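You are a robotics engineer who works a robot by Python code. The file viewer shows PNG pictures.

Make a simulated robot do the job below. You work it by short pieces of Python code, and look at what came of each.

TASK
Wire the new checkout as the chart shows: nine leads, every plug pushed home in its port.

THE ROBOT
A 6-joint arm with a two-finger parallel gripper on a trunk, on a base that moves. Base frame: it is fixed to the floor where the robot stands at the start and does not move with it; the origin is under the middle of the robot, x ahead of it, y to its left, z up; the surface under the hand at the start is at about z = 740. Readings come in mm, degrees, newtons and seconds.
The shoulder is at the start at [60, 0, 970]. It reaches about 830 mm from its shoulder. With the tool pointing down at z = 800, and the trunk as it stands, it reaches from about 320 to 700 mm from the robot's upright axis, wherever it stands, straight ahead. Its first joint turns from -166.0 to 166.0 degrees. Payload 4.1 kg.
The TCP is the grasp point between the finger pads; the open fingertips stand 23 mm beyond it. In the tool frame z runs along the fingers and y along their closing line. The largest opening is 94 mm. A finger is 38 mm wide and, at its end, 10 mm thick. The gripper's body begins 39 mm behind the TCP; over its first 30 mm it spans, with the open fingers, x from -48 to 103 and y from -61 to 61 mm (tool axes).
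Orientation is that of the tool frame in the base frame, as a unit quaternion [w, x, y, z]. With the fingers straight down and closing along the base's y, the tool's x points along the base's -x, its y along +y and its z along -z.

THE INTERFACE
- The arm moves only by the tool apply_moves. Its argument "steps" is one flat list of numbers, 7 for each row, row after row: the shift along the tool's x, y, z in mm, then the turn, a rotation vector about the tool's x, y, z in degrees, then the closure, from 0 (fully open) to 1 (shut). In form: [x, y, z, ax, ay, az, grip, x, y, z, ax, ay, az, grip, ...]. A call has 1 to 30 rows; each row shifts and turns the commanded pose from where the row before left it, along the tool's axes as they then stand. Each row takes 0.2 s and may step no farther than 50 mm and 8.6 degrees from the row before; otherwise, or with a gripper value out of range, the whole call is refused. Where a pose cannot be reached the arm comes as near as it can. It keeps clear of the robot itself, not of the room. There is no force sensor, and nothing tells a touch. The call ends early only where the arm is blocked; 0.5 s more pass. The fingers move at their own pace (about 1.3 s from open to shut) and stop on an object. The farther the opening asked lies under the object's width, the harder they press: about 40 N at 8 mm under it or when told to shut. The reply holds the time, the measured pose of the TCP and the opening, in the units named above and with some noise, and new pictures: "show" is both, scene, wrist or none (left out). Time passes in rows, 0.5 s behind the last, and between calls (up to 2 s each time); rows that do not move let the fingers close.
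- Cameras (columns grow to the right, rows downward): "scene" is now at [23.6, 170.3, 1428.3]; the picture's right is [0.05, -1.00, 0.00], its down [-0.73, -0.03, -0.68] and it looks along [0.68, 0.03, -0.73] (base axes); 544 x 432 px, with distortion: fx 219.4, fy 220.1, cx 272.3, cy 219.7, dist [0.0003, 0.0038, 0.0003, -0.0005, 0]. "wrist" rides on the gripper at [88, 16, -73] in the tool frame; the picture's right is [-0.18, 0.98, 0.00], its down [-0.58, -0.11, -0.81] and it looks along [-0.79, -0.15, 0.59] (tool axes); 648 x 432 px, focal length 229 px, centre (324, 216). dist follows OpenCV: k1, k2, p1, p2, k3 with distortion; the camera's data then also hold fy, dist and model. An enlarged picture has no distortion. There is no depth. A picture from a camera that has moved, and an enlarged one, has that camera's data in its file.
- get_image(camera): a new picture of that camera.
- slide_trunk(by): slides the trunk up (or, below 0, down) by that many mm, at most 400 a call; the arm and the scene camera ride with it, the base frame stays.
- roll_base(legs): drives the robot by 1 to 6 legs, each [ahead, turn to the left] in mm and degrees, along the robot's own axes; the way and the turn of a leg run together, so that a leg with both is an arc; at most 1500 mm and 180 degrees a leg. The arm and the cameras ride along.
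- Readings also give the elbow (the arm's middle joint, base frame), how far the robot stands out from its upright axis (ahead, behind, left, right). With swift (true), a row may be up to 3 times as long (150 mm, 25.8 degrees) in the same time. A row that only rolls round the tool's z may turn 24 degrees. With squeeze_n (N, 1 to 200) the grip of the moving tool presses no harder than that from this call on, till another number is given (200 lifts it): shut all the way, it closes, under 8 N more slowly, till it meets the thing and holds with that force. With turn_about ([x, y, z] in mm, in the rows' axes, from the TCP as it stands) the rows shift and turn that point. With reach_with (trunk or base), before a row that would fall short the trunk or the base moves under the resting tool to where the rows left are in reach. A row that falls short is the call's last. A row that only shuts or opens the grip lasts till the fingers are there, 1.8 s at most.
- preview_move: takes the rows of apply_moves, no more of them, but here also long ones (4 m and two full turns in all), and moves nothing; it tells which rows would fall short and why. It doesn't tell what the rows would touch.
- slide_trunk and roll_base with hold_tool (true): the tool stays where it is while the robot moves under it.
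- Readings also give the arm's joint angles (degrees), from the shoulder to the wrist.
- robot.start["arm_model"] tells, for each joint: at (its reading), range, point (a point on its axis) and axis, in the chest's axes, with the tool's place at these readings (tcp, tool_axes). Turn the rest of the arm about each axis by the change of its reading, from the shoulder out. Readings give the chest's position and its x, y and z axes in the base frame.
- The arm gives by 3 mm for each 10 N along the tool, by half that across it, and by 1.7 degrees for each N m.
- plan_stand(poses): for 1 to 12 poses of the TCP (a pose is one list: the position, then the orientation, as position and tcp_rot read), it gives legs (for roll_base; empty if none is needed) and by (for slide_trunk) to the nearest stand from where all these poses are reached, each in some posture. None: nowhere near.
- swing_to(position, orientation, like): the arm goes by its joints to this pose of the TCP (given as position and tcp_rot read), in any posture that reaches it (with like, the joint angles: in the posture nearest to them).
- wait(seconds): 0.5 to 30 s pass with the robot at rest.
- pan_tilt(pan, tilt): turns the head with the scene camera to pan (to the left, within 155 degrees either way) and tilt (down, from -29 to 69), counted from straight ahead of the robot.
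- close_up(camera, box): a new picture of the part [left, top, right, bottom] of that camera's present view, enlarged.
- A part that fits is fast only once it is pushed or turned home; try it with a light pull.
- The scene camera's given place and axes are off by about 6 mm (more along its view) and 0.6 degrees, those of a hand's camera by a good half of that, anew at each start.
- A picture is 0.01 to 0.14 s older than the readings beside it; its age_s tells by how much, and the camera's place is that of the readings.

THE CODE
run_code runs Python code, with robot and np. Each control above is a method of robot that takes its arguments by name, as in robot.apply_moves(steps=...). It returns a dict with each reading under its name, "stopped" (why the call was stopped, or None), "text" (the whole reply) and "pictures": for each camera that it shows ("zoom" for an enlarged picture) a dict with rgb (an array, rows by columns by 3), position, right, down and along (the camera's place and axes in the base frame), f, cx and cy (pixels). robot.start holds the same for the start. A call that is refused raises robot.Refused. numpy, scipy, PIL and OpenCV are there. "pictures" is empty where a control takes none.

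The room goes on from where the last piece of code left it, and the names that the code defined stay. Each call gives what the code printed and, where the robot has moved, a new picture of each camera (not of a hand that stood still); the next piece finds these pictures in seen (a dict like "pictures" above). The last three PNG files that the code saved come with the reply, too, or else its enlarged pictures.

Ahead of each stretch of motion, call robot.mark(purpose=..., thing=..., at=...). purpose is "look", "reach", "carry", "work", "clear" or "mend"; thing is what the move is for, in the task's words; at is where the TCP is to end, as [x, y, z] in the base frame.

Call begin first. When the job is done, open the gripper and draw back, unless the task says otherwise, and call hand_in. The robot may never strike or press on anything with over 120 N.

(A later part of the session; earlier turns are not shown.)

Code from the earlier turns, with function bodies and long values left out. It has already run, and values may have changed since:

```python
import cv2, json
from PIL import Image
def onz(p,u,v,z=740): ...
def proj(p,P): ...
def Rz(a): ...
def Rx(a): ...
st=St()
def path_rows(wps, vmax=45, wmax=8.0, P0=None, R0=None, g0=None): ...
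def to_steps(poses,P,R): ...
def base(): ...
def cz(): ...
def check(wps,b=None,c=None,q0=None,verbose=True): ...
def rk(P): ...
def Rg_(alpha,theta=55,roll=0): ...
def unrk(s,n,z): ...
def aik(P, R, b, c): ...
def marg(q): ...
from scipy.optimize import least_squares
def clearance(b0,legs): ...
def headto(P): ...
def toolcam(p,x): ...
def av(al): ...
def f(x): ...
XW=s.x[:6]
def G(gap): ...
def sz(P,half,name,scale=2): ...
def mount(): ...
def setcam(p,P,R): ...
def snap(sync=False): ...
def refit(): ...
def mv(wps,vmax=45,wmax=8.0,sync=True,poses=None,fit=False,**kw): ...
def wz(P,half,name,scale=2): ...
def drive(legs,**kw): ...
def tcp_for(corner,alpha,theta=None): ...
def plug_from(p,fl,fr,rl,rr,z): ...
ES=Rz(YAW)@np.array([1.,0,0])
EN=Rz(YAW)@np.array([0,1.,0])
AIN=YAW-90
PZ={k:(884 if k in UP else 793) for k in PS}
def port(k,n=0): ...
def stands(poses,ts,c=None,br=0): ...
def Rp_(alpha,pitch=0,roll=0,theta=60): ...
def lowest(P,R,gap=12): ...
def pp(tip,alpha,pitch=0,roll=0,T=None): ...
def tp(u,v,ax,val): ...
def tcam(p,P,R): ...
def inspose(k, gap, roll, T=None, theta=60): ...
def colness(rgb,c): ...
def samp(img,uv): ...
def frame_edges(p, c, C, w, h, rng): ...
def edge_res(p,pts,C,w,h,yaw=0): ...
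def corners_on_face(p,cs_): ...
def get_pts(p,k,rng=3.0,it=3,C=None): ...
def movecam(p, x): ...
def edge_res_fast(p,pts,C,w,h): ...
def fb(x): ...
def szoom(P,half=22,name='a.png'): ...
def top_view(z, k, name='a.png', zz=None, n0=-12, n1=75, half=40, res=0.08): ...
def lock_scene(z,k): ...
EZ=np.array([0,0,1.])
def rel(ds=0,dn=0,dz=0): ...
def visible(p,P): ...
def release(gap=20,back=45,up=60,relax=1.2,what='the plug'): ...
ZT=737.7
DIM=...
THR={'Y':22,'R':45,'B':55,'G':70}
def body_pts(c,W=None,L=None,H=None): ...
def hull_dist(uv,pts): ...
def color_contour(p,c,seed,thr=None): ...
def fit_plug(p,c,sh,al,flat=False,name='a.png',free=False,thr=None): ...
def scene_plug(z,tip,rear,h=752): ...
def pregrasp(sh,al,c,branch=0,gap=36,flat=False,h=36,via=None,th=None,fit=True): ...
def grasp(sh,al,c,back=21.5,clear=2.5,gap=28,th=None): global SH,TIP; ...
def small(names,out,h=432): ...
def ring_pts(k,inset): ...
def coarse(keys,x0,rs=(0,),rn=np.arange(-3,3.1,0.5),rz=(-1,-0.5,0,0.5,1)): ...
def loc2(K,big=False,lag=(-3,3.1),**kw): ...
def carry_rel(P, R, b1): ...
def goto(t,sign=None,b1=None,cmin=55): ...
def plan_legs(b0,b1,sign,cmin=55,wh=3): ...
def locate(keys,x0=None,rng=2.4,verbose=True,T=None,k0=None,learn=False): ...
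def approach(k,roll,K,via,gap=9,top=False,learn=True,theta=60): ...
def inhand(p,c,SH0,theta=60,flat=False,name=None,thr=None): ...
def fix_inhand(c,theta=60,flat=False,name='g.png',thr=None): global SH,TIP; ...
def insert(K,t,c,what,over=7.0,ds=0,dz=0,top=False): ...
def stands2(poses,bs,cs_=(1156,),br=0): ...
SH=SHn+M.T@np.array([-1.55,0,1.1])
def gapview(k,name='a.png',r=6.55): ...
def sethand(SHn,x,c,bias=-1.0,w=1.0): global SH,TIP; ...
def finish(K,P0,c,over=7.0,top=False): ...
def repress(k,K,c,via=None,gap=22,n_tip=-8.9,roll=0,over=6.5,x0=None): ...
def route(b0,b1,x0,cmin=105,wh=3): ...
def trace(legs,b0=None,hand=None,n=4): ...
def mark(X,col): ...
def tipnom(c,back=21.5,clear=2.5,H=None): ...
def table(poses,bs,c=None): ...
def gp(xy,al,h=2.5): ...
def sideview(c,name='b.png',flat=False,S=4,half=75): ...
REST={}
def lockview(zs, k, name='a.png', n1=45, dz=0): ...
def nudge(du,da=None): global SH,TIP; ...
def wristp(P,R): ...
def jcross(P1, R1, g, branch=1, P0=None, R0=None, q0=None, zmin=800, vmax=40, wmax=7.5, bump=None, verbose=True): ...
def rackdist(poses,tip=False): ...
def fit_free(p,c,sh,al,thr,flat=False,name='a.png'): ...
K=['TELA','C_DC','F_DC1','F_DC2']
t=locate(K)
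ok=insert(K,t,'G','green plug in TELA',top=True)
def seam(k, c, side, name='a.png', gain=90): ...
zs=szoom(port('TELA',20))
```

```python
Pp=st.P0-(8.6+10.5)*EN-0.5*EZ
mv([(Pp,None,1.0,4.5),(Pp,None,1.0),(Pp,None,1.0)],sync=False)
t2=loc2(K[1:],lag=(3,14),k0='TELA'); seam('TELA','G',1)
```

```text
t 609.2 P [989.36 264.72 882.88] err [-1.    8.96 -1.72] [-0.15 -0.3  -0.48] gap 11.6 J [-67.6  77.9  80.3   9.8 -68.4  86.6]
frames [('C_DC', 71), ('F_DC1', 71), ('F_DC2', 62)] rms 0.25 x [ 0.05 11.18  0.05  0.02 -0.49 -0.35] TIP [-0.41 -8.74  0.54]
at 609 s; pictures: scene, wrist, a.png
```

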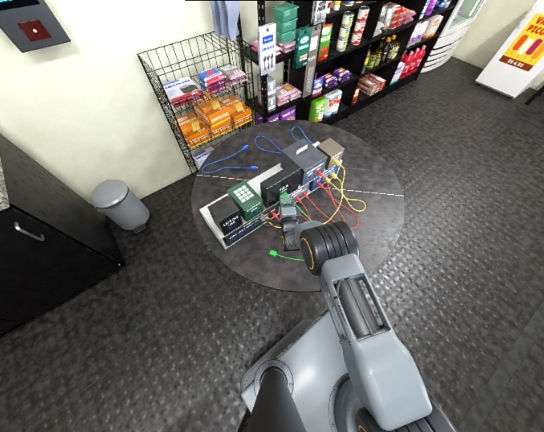

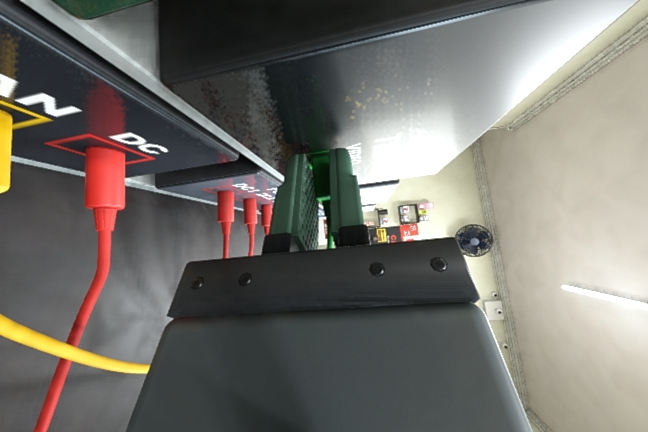

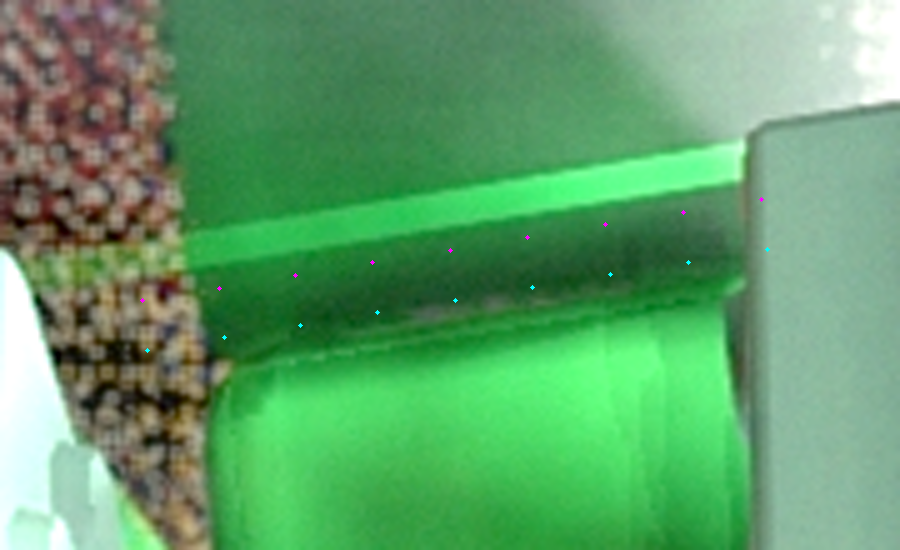

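```python
release(gap=22,back=45,up=55,relax=-9.0,what='green plug in TELA')
z=sz(unrk(510,140,745),30,'a.png')
```

```text
t 611.9 P [1025.73  327.94  937.88] err [-0.65 -1.1  -0.85] [-0.01 -0.26  0.1 ] gap 21.6 J [-68.7  63.3 103.7   9.9 -77.1  88. ]
at 612 s; pictures: scene, wrist, a.png
```

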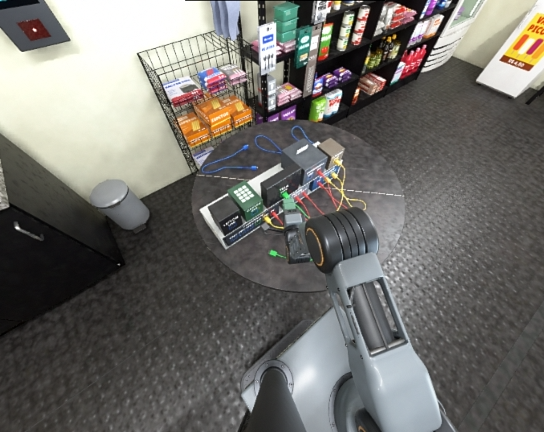

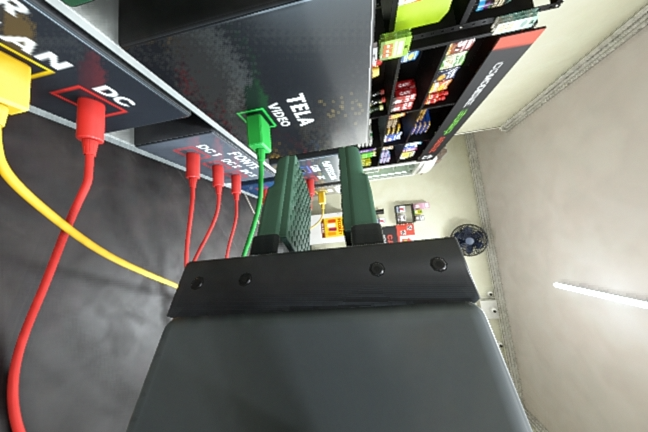

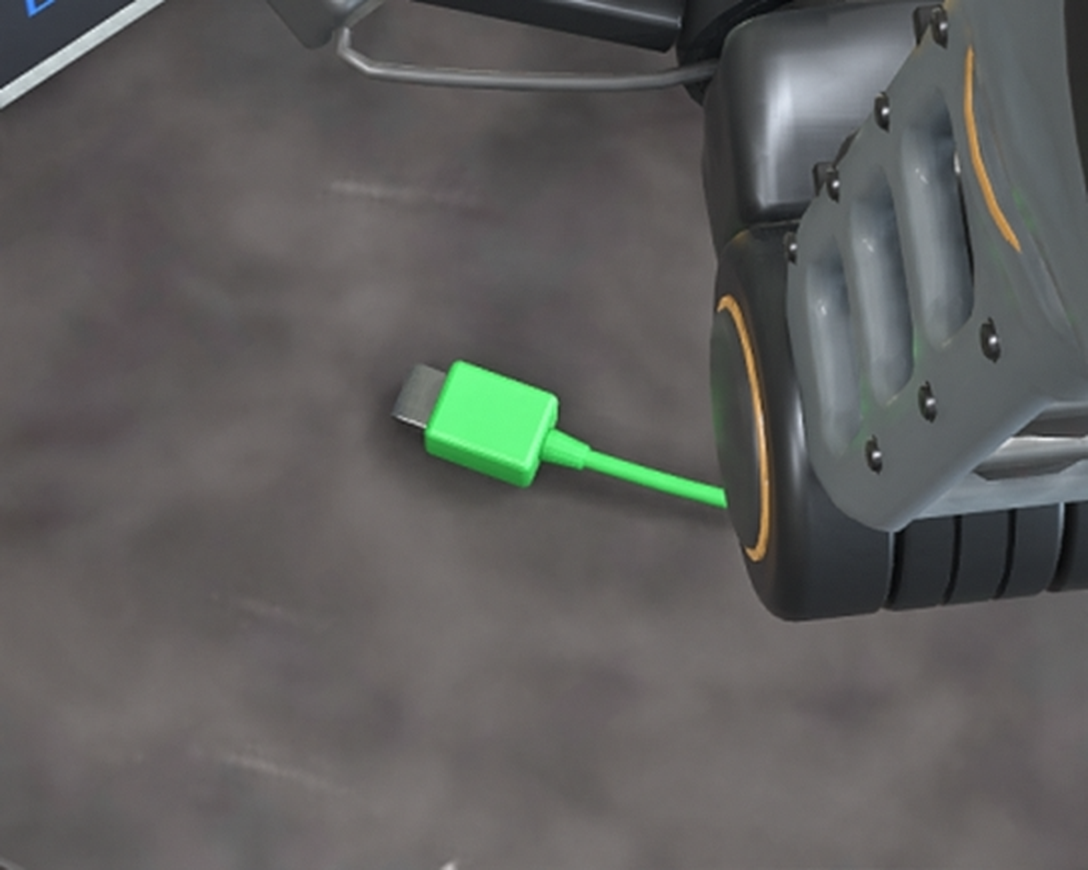

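```python
a=onz(z,443/2,390/2,ZT+12.2); b=onz(z,540/2,430/2,ZT+12.2); al=np.degrees(np.arctan2(*(a-b)[[1,0]])); sh=np.r_[a[:2],ZT+6.1]; print(rk(sh),al-AIN,np.linalg.norm(a-b))
def precross(sh,al,gap,h=38,zmin=800):
    P,R=tcp_for(np.r_[sh[:2],ZT+h]-22*av(al),al)
    ps=jcross(P+[0,0,45],R,G(gap),branch=0,zmin=zmin)
    print('rack',rackdist(ps),[rk(p_).round() for p_,R_,g in ps[::4]]); assert rackdist(ps)>20
    r=robot.preview_move(steps=to_steps(ps[:30],st.P,st.R)); assert 'every row' in r['text'], r['text']
    mv([(P,R,G(gap))],poses=ps,fit=True)
    st.wf=wz(np.r_[sh[:2],750]-6*av(al),60,'a.png',1)
robot.mark(purpose='reach', thing='other plug of the green lead, for COMPUTADOR VIDEO', at=list(gp(sh[:2],al)[0]))
precross(sh,al,40,zmin=840)
x=fit_free(st.wf,'G',sh,al,45,flat=True)
```

```text
[522.75 118.22 743.8 ] 28.84704437396094 24.050475655686455
q [-69.  63. 104.  10. -77.  88.] -> [-57.  63. 105. 113.  55.  12.] rows 21 bump 135 lowest 822 marg 32
rack 64 [array([398.,  96., 941.]), array([365., 145., 949.]), array([385., 188., 932.]), array([441., 201., 899.]), array([498., 185., 868.]), array([507., 147., 849.])]
t 617.2 P [1123.68  382.61  803.65] err [-1.82 -0.45 -0.14] [-0.05 -0.03  0.17] gap 39.6 J [-57.1  71.1  99.2 113.7  55.7  10.2]
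refit n=6 [-0.25 -0.29 -0.45 -0.05 -0.04  0.05]
fit [1141.48  357.04  -62.31   14.95   24.92   19.33] 527
at 617 s; pictures: scene, wrist, a.png
```

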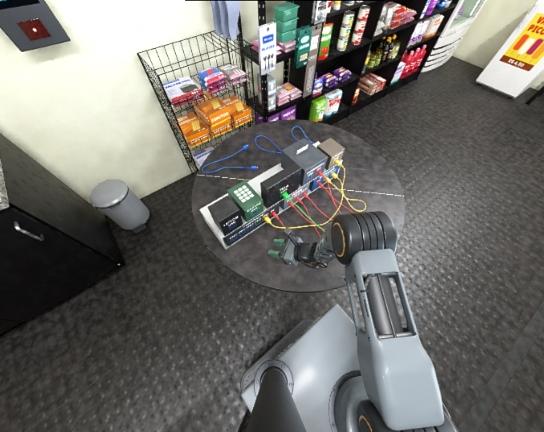

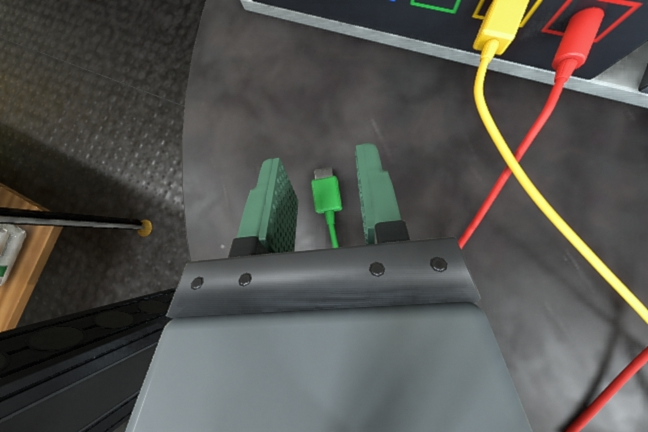

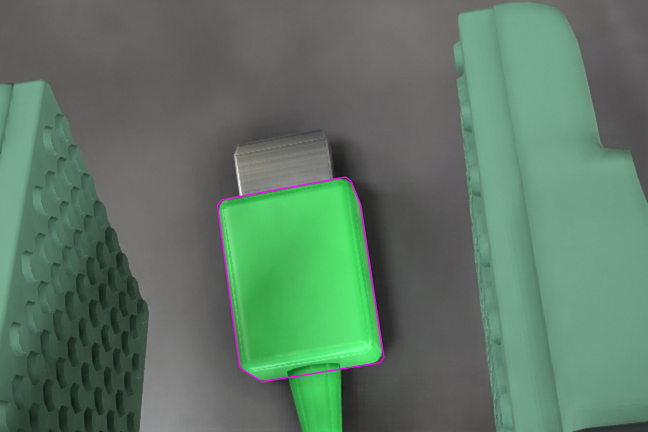

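```python
DIM['G'].update(L=25.2,W=12.5,H=19.8); THR['G']=45
sh,al=fit_plug(st.wf,'G',np.r_[x[:2],ZT+6.25],x[2],flat=True,name='b.png')
grasp(sh,al,'G',back=21.8,clear=1.5,gap=32)
SHn=SH.copy()
def inhand2(p,c,SH0,flat=False,name='g.png',thr=None,su=1.0):
    # like inhand, with the visible outline chosen by distance and a prior on the height
    cam=toolcam(p,XW); M=Rg_(0,60); cam['rgb']=p['rgb']; d=DIM[c]; hw,hh=(d['H']/2,d['W']/2) if flat else (d['W']/2,d['H']/2)
    pts,mm=color_contour(cam,c,proj(cam,SH0+M.T@np.array([-8,1,hh])),thr)
    B=body_pts(c)@Rx(90 if flat else 0).T
    def model(x): return proj(cam,(B@Rz(x[2]).T+[x[0],0,x[1]])@M+SH0)
    ur=proj(cam,SH0+M.T@np.array([-8,-hw+5.0,hh]))[0]; vr=proj(cam,SH0+M.T@np.array([-19,hw,hh]))[1]
    pts=pts[(pts[:,0]<ur)&(pts[:,1]<vr)]
    x=np.zeros(3)
    for lim in (30,10,4):
        dd,_=hull_dist(model(x),pts); use=pts[np.abs(dd)<lim]
        x=least_squares(lambda x:np.r_[hull_dist(model(x),use)[0]+0.5,x[2]*8],x,loss='cauchy',f_scale=1.0).x
    dd,V=hull_dist(model(x),pts)
    im=p['rgb'].copy(); cv2.polylines(im,[np.int32(V*16-8)],True,(255,0,255),1,cv2.LINE_AA,4); Image.fromarray(im).save(name)
    print('in hand: ahead %.2f up %.2f yaw %.2f n %d'%(*x,(np.abs(dd)<1.5).sum())); return x
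xx=inhand2(wz(st.P+st.R@SHn,54,'g.png',1),'G',SHn,flat=True,thr=60)
```

```text
plug shoulder [1142.03  356.51] alpha -62.2 dW -0.06 dL 0.40 inliers 496
t 618.4 P [1127.02  385.02  767.15] err [-1.19 -0.76  0.16] [-0.04 -0.05 -0.03] gap 31.6 J [-56.9  77.4  93.8 111.7  56.4   9.5]
t 619.5 P [1127.02  385.02  767.15] err [-1.25 -0.76  0.16] [-0.08 -0.02 -0.06] gap 18.9 J [-56.9  77.4  93.8 111.8  56.4   9.5]
TIP [ 0.76  0.   47.73]
in hand: ahead 0.01 up -0.53 yaw 0.19 n 239
at 620 s; pictures: scene, wrist, b.png, g.png
```

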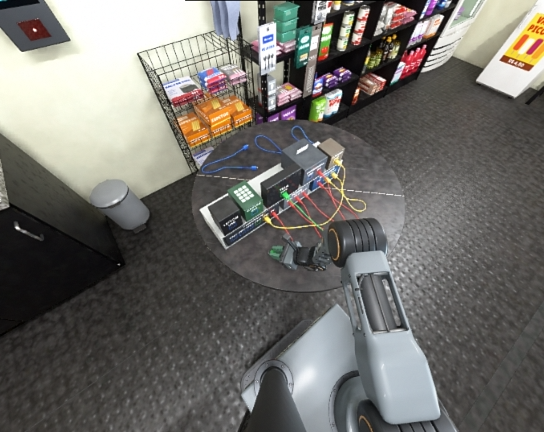

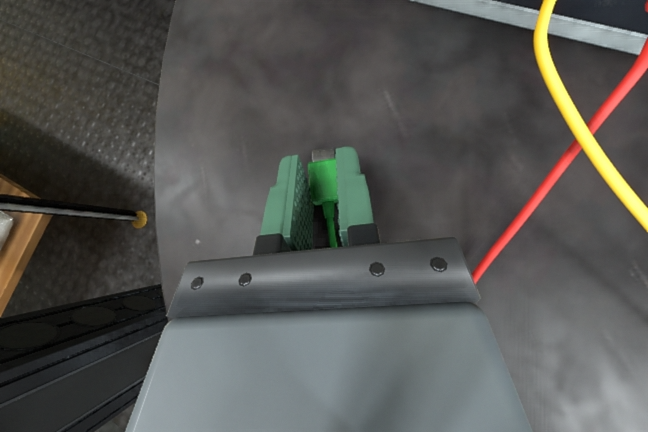

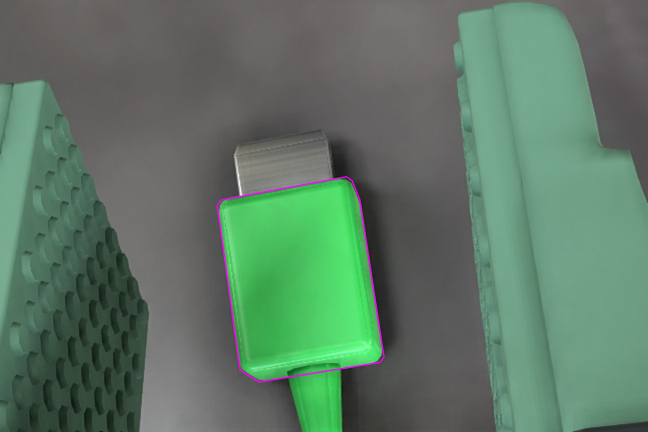

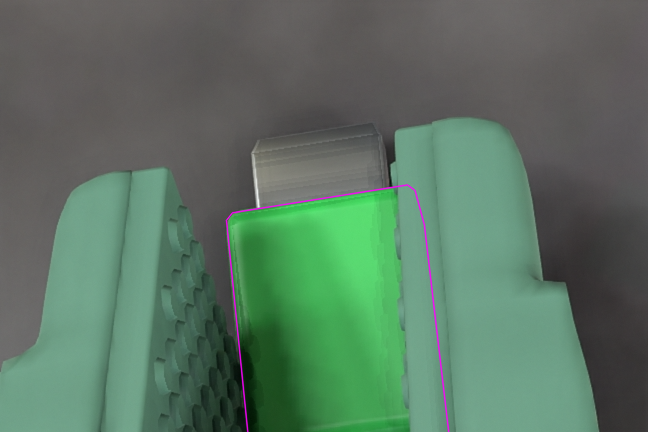

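```python
sethand(SHn,xx,'G',bias=0,w=0.5)
table([inspose('C_VID',-15,0),inspose('C_VID',30,0)],[base()])
robot.mark(purpose='carry', thing='green plug to COMPUTADOR VIDEO', at=list(inspose('C_VID',9,0)[0]))
st.x=np.array([0,1.0,1.5,-0.3,-0.2,0.1])
via=[(st.P+[0,0,25],None,1.0,25),(*pp(unrk(505,70,805),AIN+8),1.0,30)]
K=['C_VID','C_USB3','C_USB2','C_USB1','C_DC','CARTAO']
t=approach('C_VID',0,K,via)
```

```text
TIP [ 0.49  0.   47.79]
[1348.  845.  178.]    9/2       8/-1   [-70.  74.  85. 155.  40.  10.]
margin 9 err 0.0 maxjump 12 minJ5 44 [-69.13  72.11  90.7  155.15  44.05   8.24]
t 621.7 P [1104.75  287.6   814.19] err [-1.29  0.82  1.01] [-0.2   0.01  0.32] gap 18.9 J [-69.1  71.6  91.5 154.7  44.5   8.3]
frames [('C_VID', 84, [-0.0, -0.0]), ('C_USB3', 84, [0.2, -0.0]), ('C_USB2', 84, [0.5, -0.0]), ('C_USB1', 84, [0.8, -0.1]), ('C_DC', 72, [-0.3, 0.0])] rms 0.15 x [-2.99  5.18  2.33 -0.65 -0.25  0.25] TIP [-2.1  12.65  3.11]
at 622 s; pictures: scene, wrist, a.png
```

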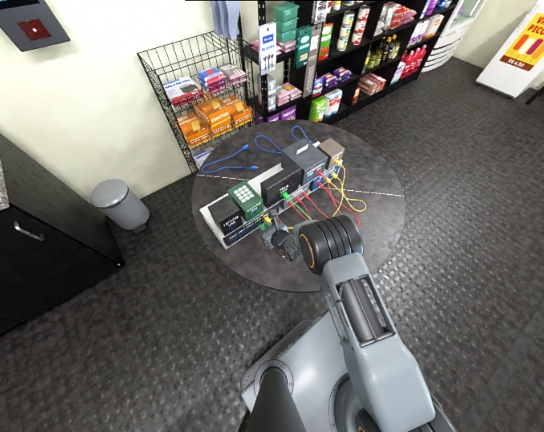

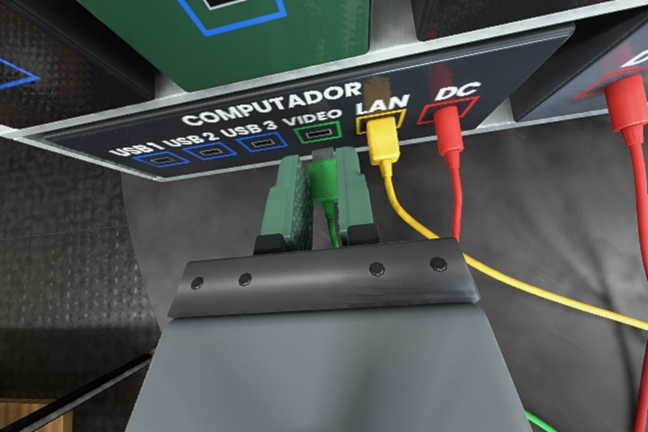

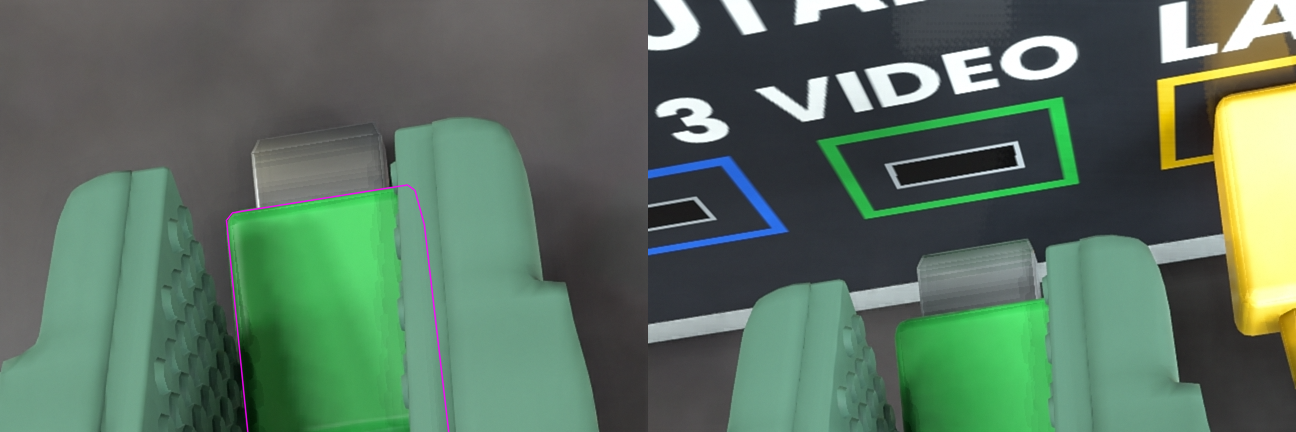

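```python
def align(K,t,n=3.5):
    mv([(rel(-t[0],n-t[1],-t[2]),None,1.0,6)],sync=False)
    return loc2(K)
K=['C_VID','C_USB3','C_USB2','C_USB1']
t=align(K,t)
DIM['G']['home']=8.9
ok=insert(K,t,'G','green plug in COMPUTADOR VIDEO'); print(ok)
if ok: seam('C_VID','G',0,'b.png',gain=200)
```

```text
t 622.7 P [1106.29  278.34  811.08] err [-1.11  0.39  0.53] [-0.2 -0.   0.3] gap 18.9 J [-69.8  72.9  88.8 154.9  43.2   8.9]
frames [('C_VID', 67), ('C_USB3', 80), ('C_USB2', 84), ('C_USB1', 84)] rms 0.09 x [-2.97  4.57  2.44 -0.72 -0.17  0.16] TIP [-0.25  2.7   0.22]
t 623.7 P [1106.04  270.14  810.86] err [-1.02  3.78 -0.5 ] [-0.29 -0.04  0.18] gap 18.9 J [-70.2  73.4  87.5 155.1  42.4   9.2]
frames [('C_USB3', 66), ('C_USB2', 84), ('C_USB1', 84)] rms 0.14 x [-2.96  7.78  2.2  -0.67 -0.22  0.17] TIP [ 0.11 -2.17 -0.33]
t 624.8 P [1105.41  259.76  810.86] err [-0.46  5.68  0.19] [ 0.38 -0.18  0.19] gap 18.9 J [-70.5  73.8  85.7 154.7  40.4  10.2]
frames [('C_USB3', 56), ('C_USB2', 84), ('C_USB1', 84)] rms 0.05 x [-3.08  9.44  2.15 -0.11 -0.26  0.06] TIP [-0.02 -9.55 -0.97]
t 625.5 P [1105.87  267.39  810.86] err [-0.6  -1.69  0.48] [-0.07 -0.09  0.05] gap 18.9 J [-70.4  73.7  86.1 155.1  41.1   9.7]
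frames [('C_USB3', 56), ('C_USB2', 84), ('C_USB1', 84)] rms 0.05 x [-2.95  2.58  1.71 -0.45 -0.26  0.04] TIP [ 0.06 -9.62 -1.05]
depth pressed -9.55, pulled -9.62
True
at 626 s; pictures: scene, wrist, a.png, b.png
```

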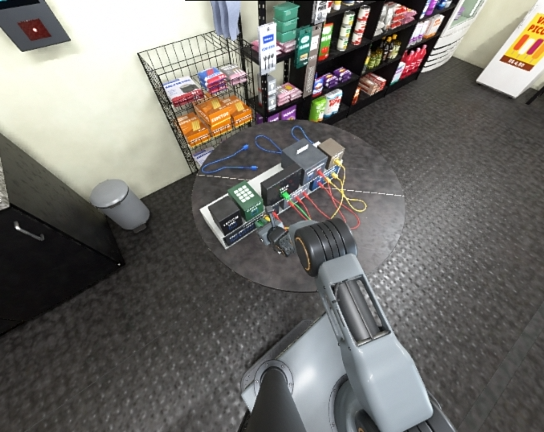

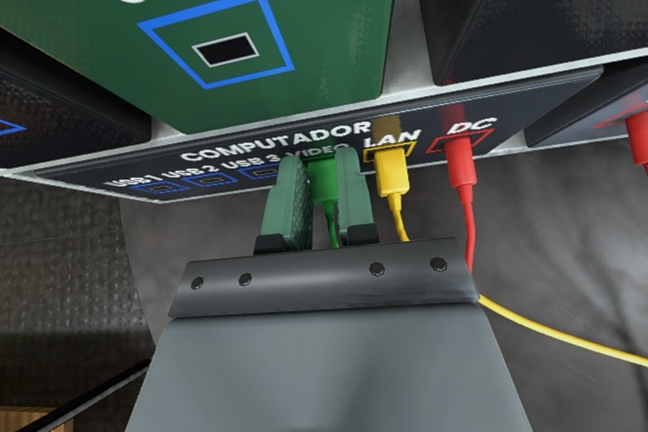

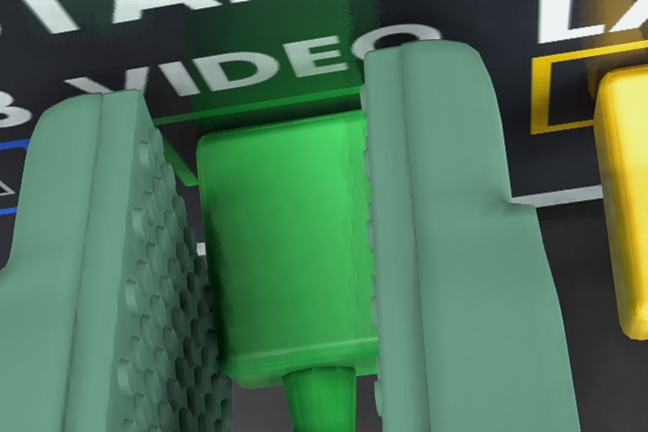

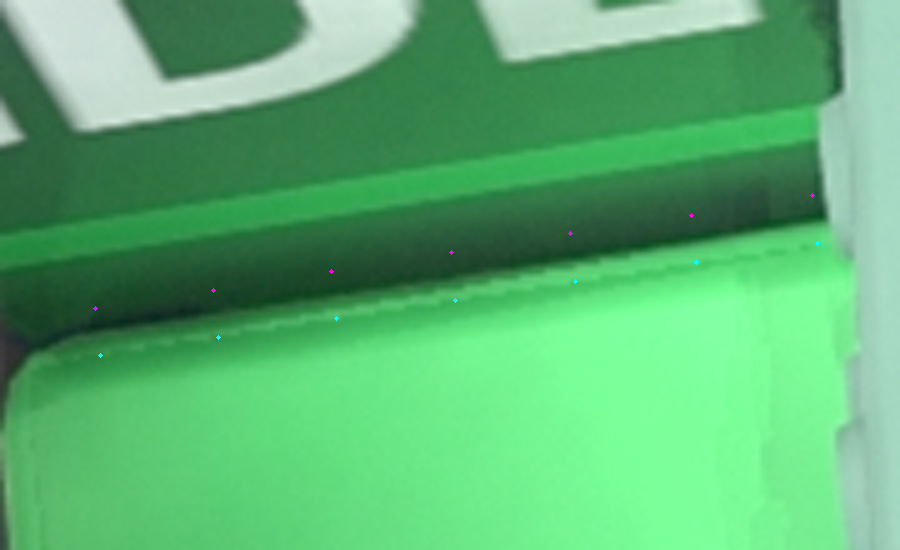

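```python
release(gap=26,back=45,up=75,relax=1.5,what='green plug in COMPUTADOR VIDEO')
bD=np.array([1530,-175,92.])
pl=[gp(REST['bN'][0][:2],REST['bN'][1]),gp(REST['bS'][0][:2],REST['bS'][1])]
table(pl,[bD,np.array([1545,-160,90.]),np.array([1540,-190,90.])])
Pc,Rc=carry_rel(np.array([960,-70,1075.]),Rg_(139,60),bD); print(rk(Pc),[ (q.round(),round(marg(q))) for q in aik(Pc,Rc,base(),cz())])
ps=jcross(Pc,Rc,G(34),branch=1,zmin=870)
print(rackdist(ps),[rk(p_).round() for p_,R_,g in ps[::3]])
r=robot.preview_move(steps=to_steps(ps,st.P,st.R)); print(len(ps),r['text'])
legs=route(base(),np.array([1590,259,88.]),[[-80,-45],[-580,-45]],cmin=70)
hand=Rz(bD[2])[:2,:2].T@(np.array([960,-70])-bD[:2]); trace(legs+[[-240,-12],[-200,16]],hand=hand,n=2)
z=sz(unrk(470,140,790),70,'a.png')
```

```text
t 627.9 P [1109.17  322.08  918.36] err [-2.25 -0.24  0.43] [ 0.08  0.02 -0.05] gap 25.7 J [-67.9  51.7 109.8 152.8  43.    9.7]
[1530. -175.   92.]    8/8       4/4    [ -94.   85.   67. -114.   45.  -29.]
[1545. -160.   90.]    5/5       0/0    [ -98.   88.   61. -109.   44.  -35.]
[1540. -190.   90.]    8/8       3/3    [ -94.   87.   64. -114.   43.  -31.]
[ 589.67   53.08 1075.  ] [(array([-95.,  34., 104., -99.,  41., -50.]), 8), (array([-95.,  34., 104.,  81., -41., 130.]), 8)]
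q [-68.  52. 110. 153.  43.  10.] -> [-95.  34. 104.  81. -41. 130.] rows 15 bump 0 lowest 871 marg 8
59 [array([518.,  89., 916.]), array([570., 108., 913.]), array([587., 118., 930.]), array([585., 103., 973.]), array([ 584.,   72., 1033.])]
15 every row is in reach
legs [[-56, -47.8], [-607, -41.9]] end [1589.46  259.39   88.  ] clear (97, 102)
[1375.  838.  154.] corners x 1027.0 1723.0 y 484.0 1191.0 hand (array([1013.,  385.]), array([396., 143.]))
[1397.  821.  130.] corners x 1027.0 1767.0 y 452.0 1189.0 hand (array([882., 553.]), array([256., 303.]))
[1545.  558.  109.] corners x 1208.0 1882.0 y 229.0 887.0 hand (array([969., 492.]), array([346., 247.]))
[1589.  259.   88.] corners x 1313.0 1866.0 y -6.0 525.0 hand (array([1028.,  404.]), array([410., 162.]))
[1579.  140.   82.] corners x 1278.0 1880.0 y -151.0 431.0 hand (array([1036.,  342.]), array([422., 101.]))
[1556.   22.   76.] corners x 1234.0 1878.0 y -291.0 335.0 hand (array([1037.,  280.]), array([427.,  39.]))
[1539.  -76.   84.] corners x 1245.0 1832.0 y -359.0 206.0 hand (array([989., 107.]), array([ 389., -137.]))
[1535. -176.   92.] corners x 1259.0 1812.0 y -441.0 89.0 hand (array([965., -71.]), array([ 376., -316.]))
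at 628 s; pictures: scene, wrist, a.png
```

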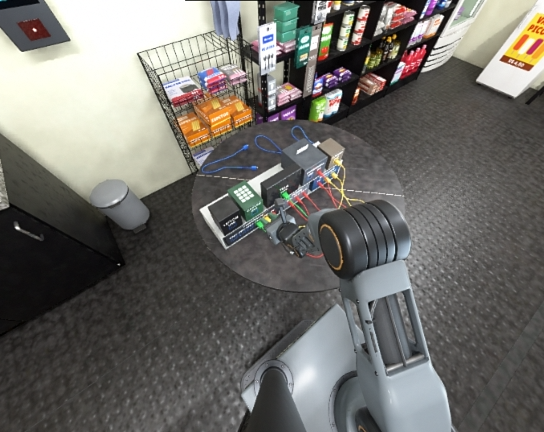

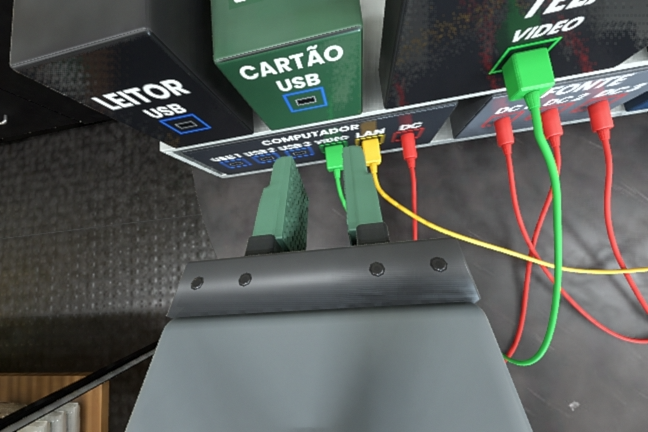

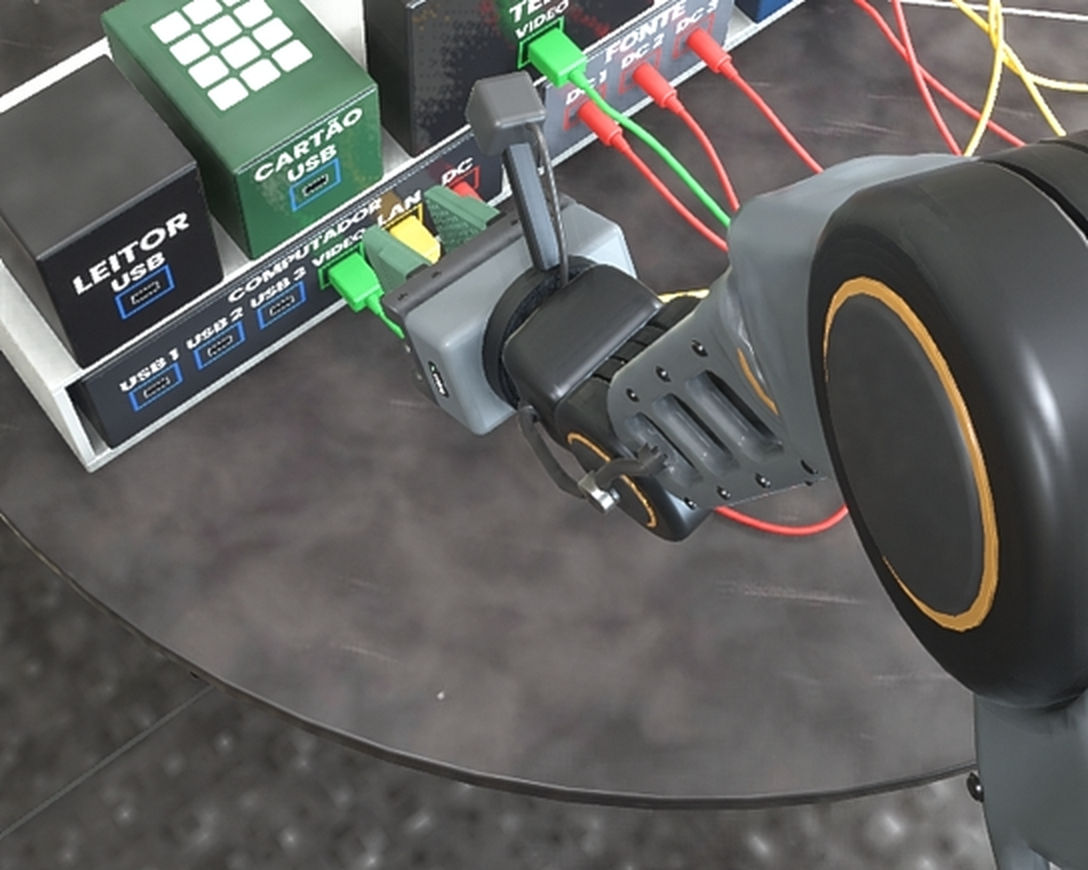

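```python
robot.mark(purpose='reach', thing='blue lead for COMPUTADOR USB3 to LEITOR', at=list(pl[0][0]))
mv([],poses=ps)
r=drive(legs)
legs2=route(base(),np.array([1526,-190,92.]),[[-300,-16],[-160,19]],cmin=48)
assert clearance(base(),legs2)[1]>40
r=drive(legs2)
p=headto([930,-90,745])
table(pl,[base()])
z=sz([900,-80,745],45,'a.png')
```

```text
t 631.8 P [1200.46  284.28 1075.  ] err [-0.63 -0.13  0.98] [ 0.1  -0.22  0.17] gap 33.7 J [-95.2  33.4 104.6  81.8 -40.3 129.9]
t 637.8 base [1590.7, 259.9, 89.1] pos [1032.1, 391.2, 1075.5] None []
refit n=1 [ 0.13  0.45 -0.04  0.05  0.08 -0.03]
legs [[-301, -15.5], [-155, 18.4]] end [1526.22 -189.89   92.  ] clear (86, 48)
t 641.3 base [1534.2, -186.0, 92.0] pos [964.0, -85.8, 1075.6] None []
refit n=1 [-0.2   0.73 -0.19  0.16  0.1   0.  ]
[1534. -186.   92.]   10/10      5/5    [ -93.   86.   66. -115.   44.  -29.]
at 642 s; pictures: scene, wrist, a.png
```

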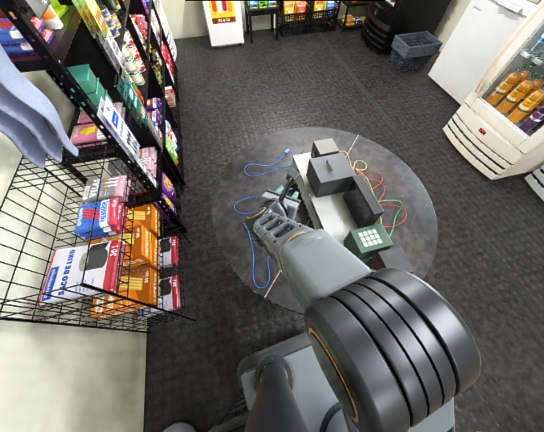

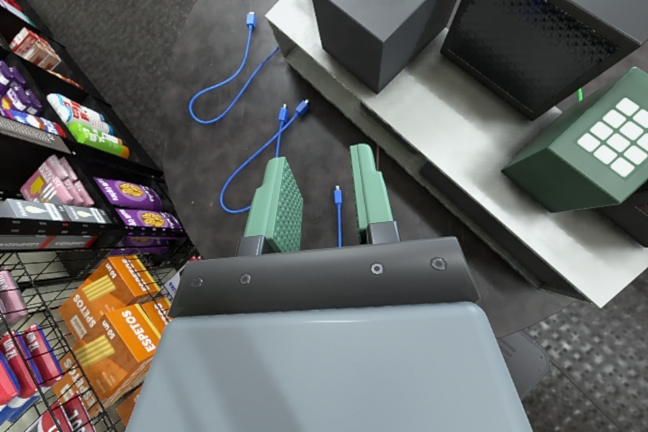

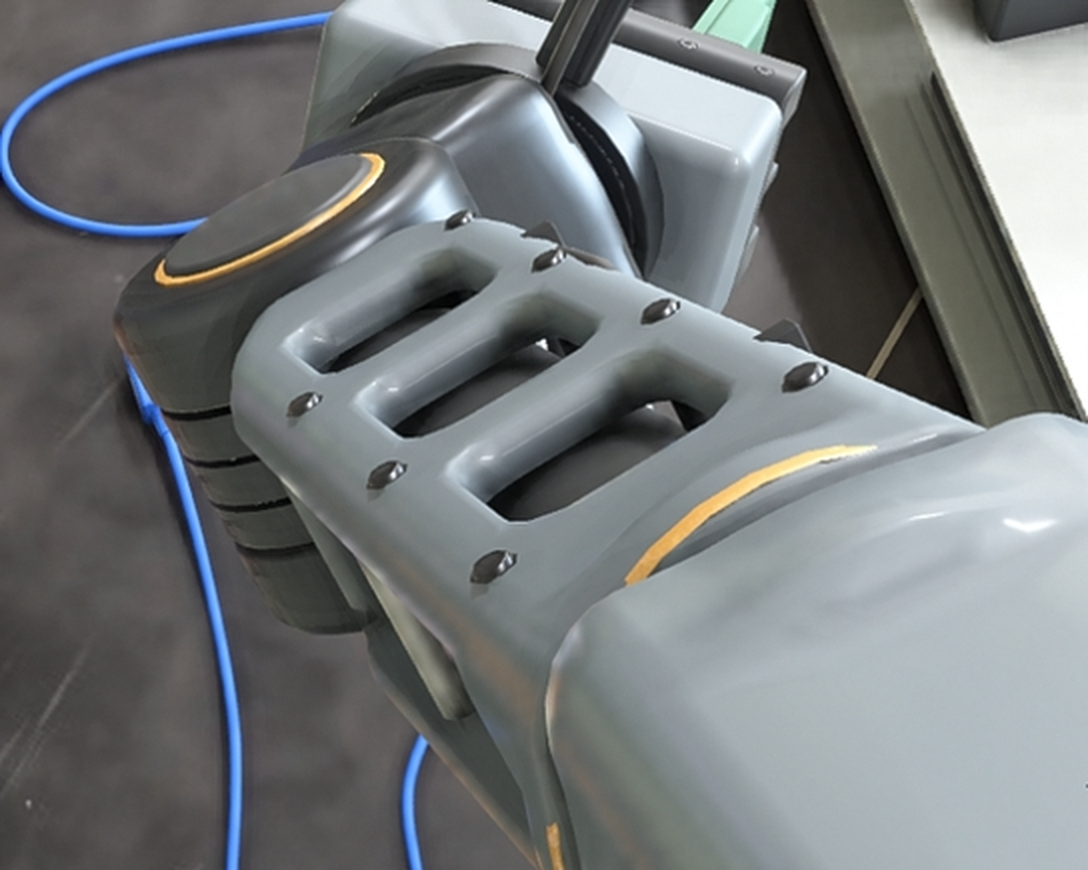

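```python
sh,al=REST['bN']
pregrasp(sh,al,'B',branch=1,gap=34,h=38,fit=False)
DIM['B'].update(L=25,W=12.4,H=18,tl=10.5)
x=fit_free(st.wf,'B',sh,al,45)
```

```text
q [-95.2  33.5 104.6  81.5 -40.6 130.3] -> [-92.93  73.39  77.83  65.58 -43.4  149.59] rows 7 marg 10 minz 839
lowest on the way 812
t 645.0 P [915.5  -68.03 803.65] err [ 0.32 -1.1  -0.88] [ 0.06 -0.18  0.17] gap 33.7 J [-92.8  79.   73.5  64.  -43.7 151.3]
refit n=2 [ 0.37 -0.61 -0.48 -0.01 -0.09  0.09]
fit [891.9  -45.49 136.2   12.55  24.59  19.52] 455
at 645 s; pictures: scene, wrist, a.png
```

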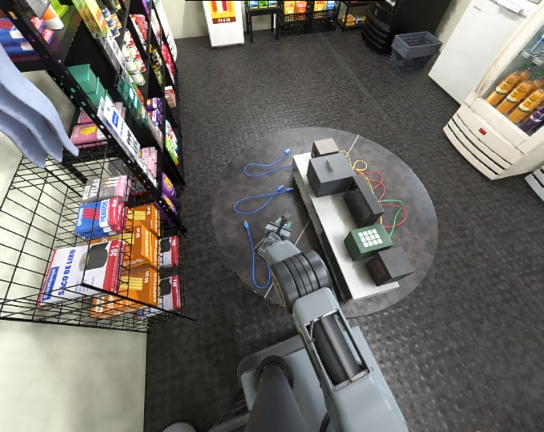

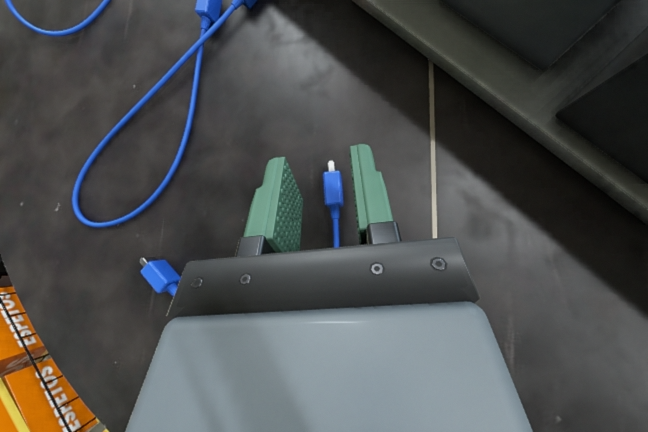

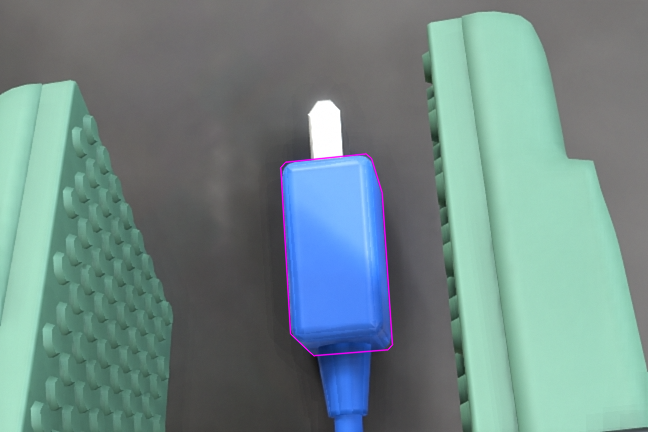

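```python
DIM['B'].update(L=25.3,W=12.5,H=17.8,tl=9.5,home=9.0); THR['B']=50
sh,al=fit_plug(st.wf,'B',np.r_[x[:2],ZT+9],x[2],name='b.png')
a=onz(st.wf,324,100,ZT+8.9+6); print('pin',(a-sh)@av(al))
grasp(sh,al,'B',back=22.3,clear=2.3)
SHn=SH.copy()
xx=inhand2(wz(st.P+st.R@SHn,54,'g.png',1),'B',SHn,thr=55)
assert 9<st.last['finger_gap']<14
sethand(SHn,xx,'B',bias=0,w=0.3)
robot.mark(purpose='carry', thing='blue lead to LEITOR', at=list(inspose('LEITOR',9,-90)[0]))
bF=np.array([1400,835,190.])
plB=[inspose('LEITOR',-10,-90),inspose('LEITOR',70,-90),inspose('C_USB3',-10,-90),inspose('C_USB3',70,-90),gp(unrk(570,100,0)[:2],AIN+30),gp(unrk(560,160,0)[:2],AIN+80),inspose('C_USB3',-10,0)]
table(plB,[bF,np.array([1440,800,190.]),np.array([1400,850,200.]),np.array([1450,780,180.])])
b=base()
for hand,alr in (((150,480),50),((220,420),20),((250,400),10)):
    Pc=np.r_[Rz(b[2])[:2,:2]@hand+b[:2],1525]; Rc=Rg_(b[2]+alr,60); print(Pc)
    wl=[(st.P+[0,0,60],None,1.0,25),(np.r_[960,-85,1150],None,1.0,34),(np.r_[1000,-70,1320],None,1.0,26),(Pc,Rc,1.0,26)]
    check(wl)
```

```text
plug shoulder [891.45 -45.27] alpha 136.3 dW 0.24 dL -0.37 inliers 454
pin 9.118504945650406
t 646.1 P [915.1  -67.88 767.95] err [-0.39 -0.83  0.25] [ 0.2   0.24 -0.23] gap 27.9 J [-93.2  86.2  65.3  67.9 -44.9 149.5]
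t 647.1 P [915.1  -67.88 767.95] err [-0.6  -0.93  0.4 ] [ 0.2   0.25 -0.22] gap 11.7 J [-93.2  86.2  65.2  68.  -44.9 149.4]
TIP [ 2.62  0.   47.24]
in hand: ahead -0.82 up 0.28 yaw -0.09 n 185
TIP [ 2.31  0.   46.55]
[1400.  835.  190.]   16/24     16/23      7/27      4/23     40/2      30/19     11/1    [ -79.   74.   94. -147.   80.  -97.]
[1440.  800.  190.]   10/30      9/19      0/28     -3/19     40/2      29/18     18/2    [ -73.   72.  101. -154.   84.  -93.]
[1400.  850.  200.]   16/34     16/24      6/27      4/24     40/3      29/21     11/2    [ -68.   74.   93. -148.   79.  -97.]
[1450.  780.  180.]    8/22      7/17     -1/29     -5/18     40/2      29/17     20/2    [ -81.   72.  103. -155.   85.  -92.]
[1049.26  -52.84 1525.  ]
margin 23 err 0.0 maxjump 6 minJ5 42 [-91.35   4.61  64.36 140.74 -64.71  43.  ]
[1106.78   19.21 1525.  ]
margin 23 err 0.0 maxjump 6 minJ5 42 [-87.52   5.7   63.04 126.22 -82.7   60.25]
[1125.72   49.89 1525.  ]
margin 23 err 0.0 maxjump 6 minJ5 42 [-84.04   7.29  61.06 123.57 -87.89  63.41]
at 647 s; pictures: scene, wrist, b.png, g.png
```

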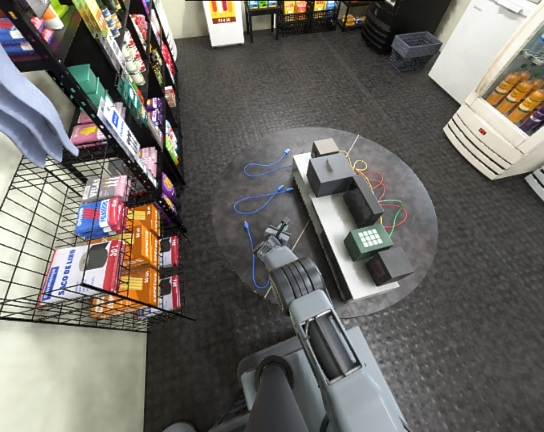

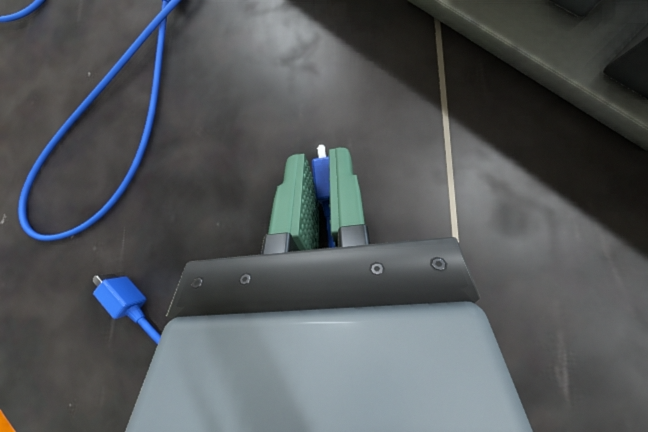

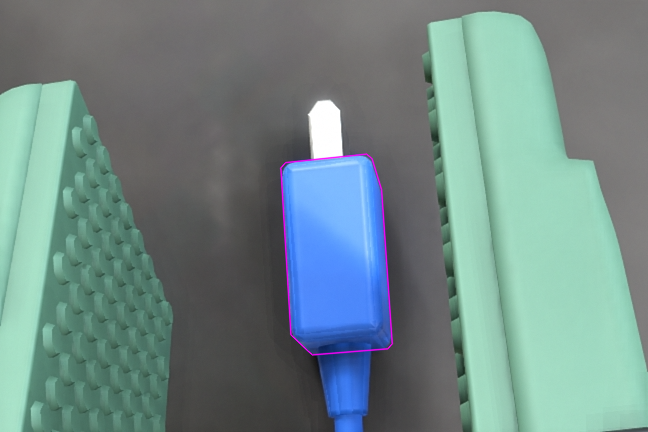

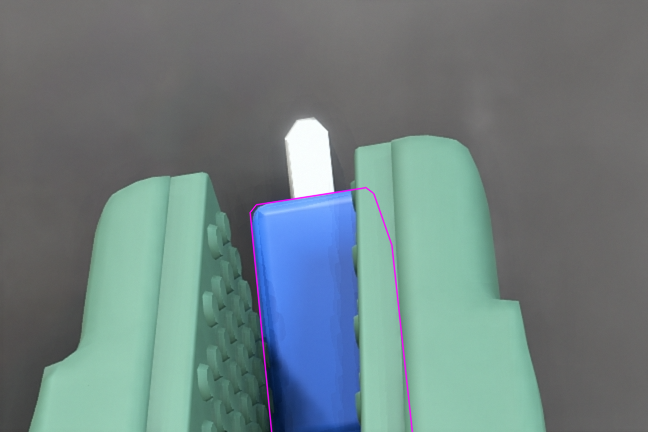

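```python
hand=np.array([220,420.]); Pc=np.r_[Rz(b[2])[:2,:2]@hand+b[:2],1525]; Rc=Rg_(b[2]+20,60)
wl=[(st.P+[0,0,60],None,1.0,25),(np.r_[960,-90,1150],None,1.0,34),(np.r_[990,-85,1320],None,1.0,26),(Pc,Rc,1.0,24)]
def hp(s,n,z_,al,roll=0):
    # pose whose cable hangs down at (s,n), with the held tip at height z_
    return pp(unrk(s,n,z_)+72*av(al),al,0,roll)
bF=np.array([1405,835,190.])
table([hp(565,115,1400,208),hp(565,115,1260,208),hp(520,255,1228,205),hp(520,270,1090,205),hp(520,270,1090,225,-50)],[bF])
r=robot.preview_move(steps=to_steps(path_rows(wl)[:30],st.P,st.R)); print(r['text']); assert 'every row' in r['text']
mv(wl,wmax=6)
z=sz([1000,-50,850],90,'a.png')
```

```text
[1405.  835.  190.]   30/30     30/30     19/19      6/6       8/8    [ -72.   10.   76.  -53.   62. -113.]
every row is in reach
t 654.3 P [1106.78   19.21 1525.  ] err [ 1.54 -0.53 -1.29] [ 0.19  0.13 -0.03] gap 11.7 J [-87.2   4.6  64.6 126.2 -82.   60.5]
at 654 s; pictures: scene, wrist, a.png
```

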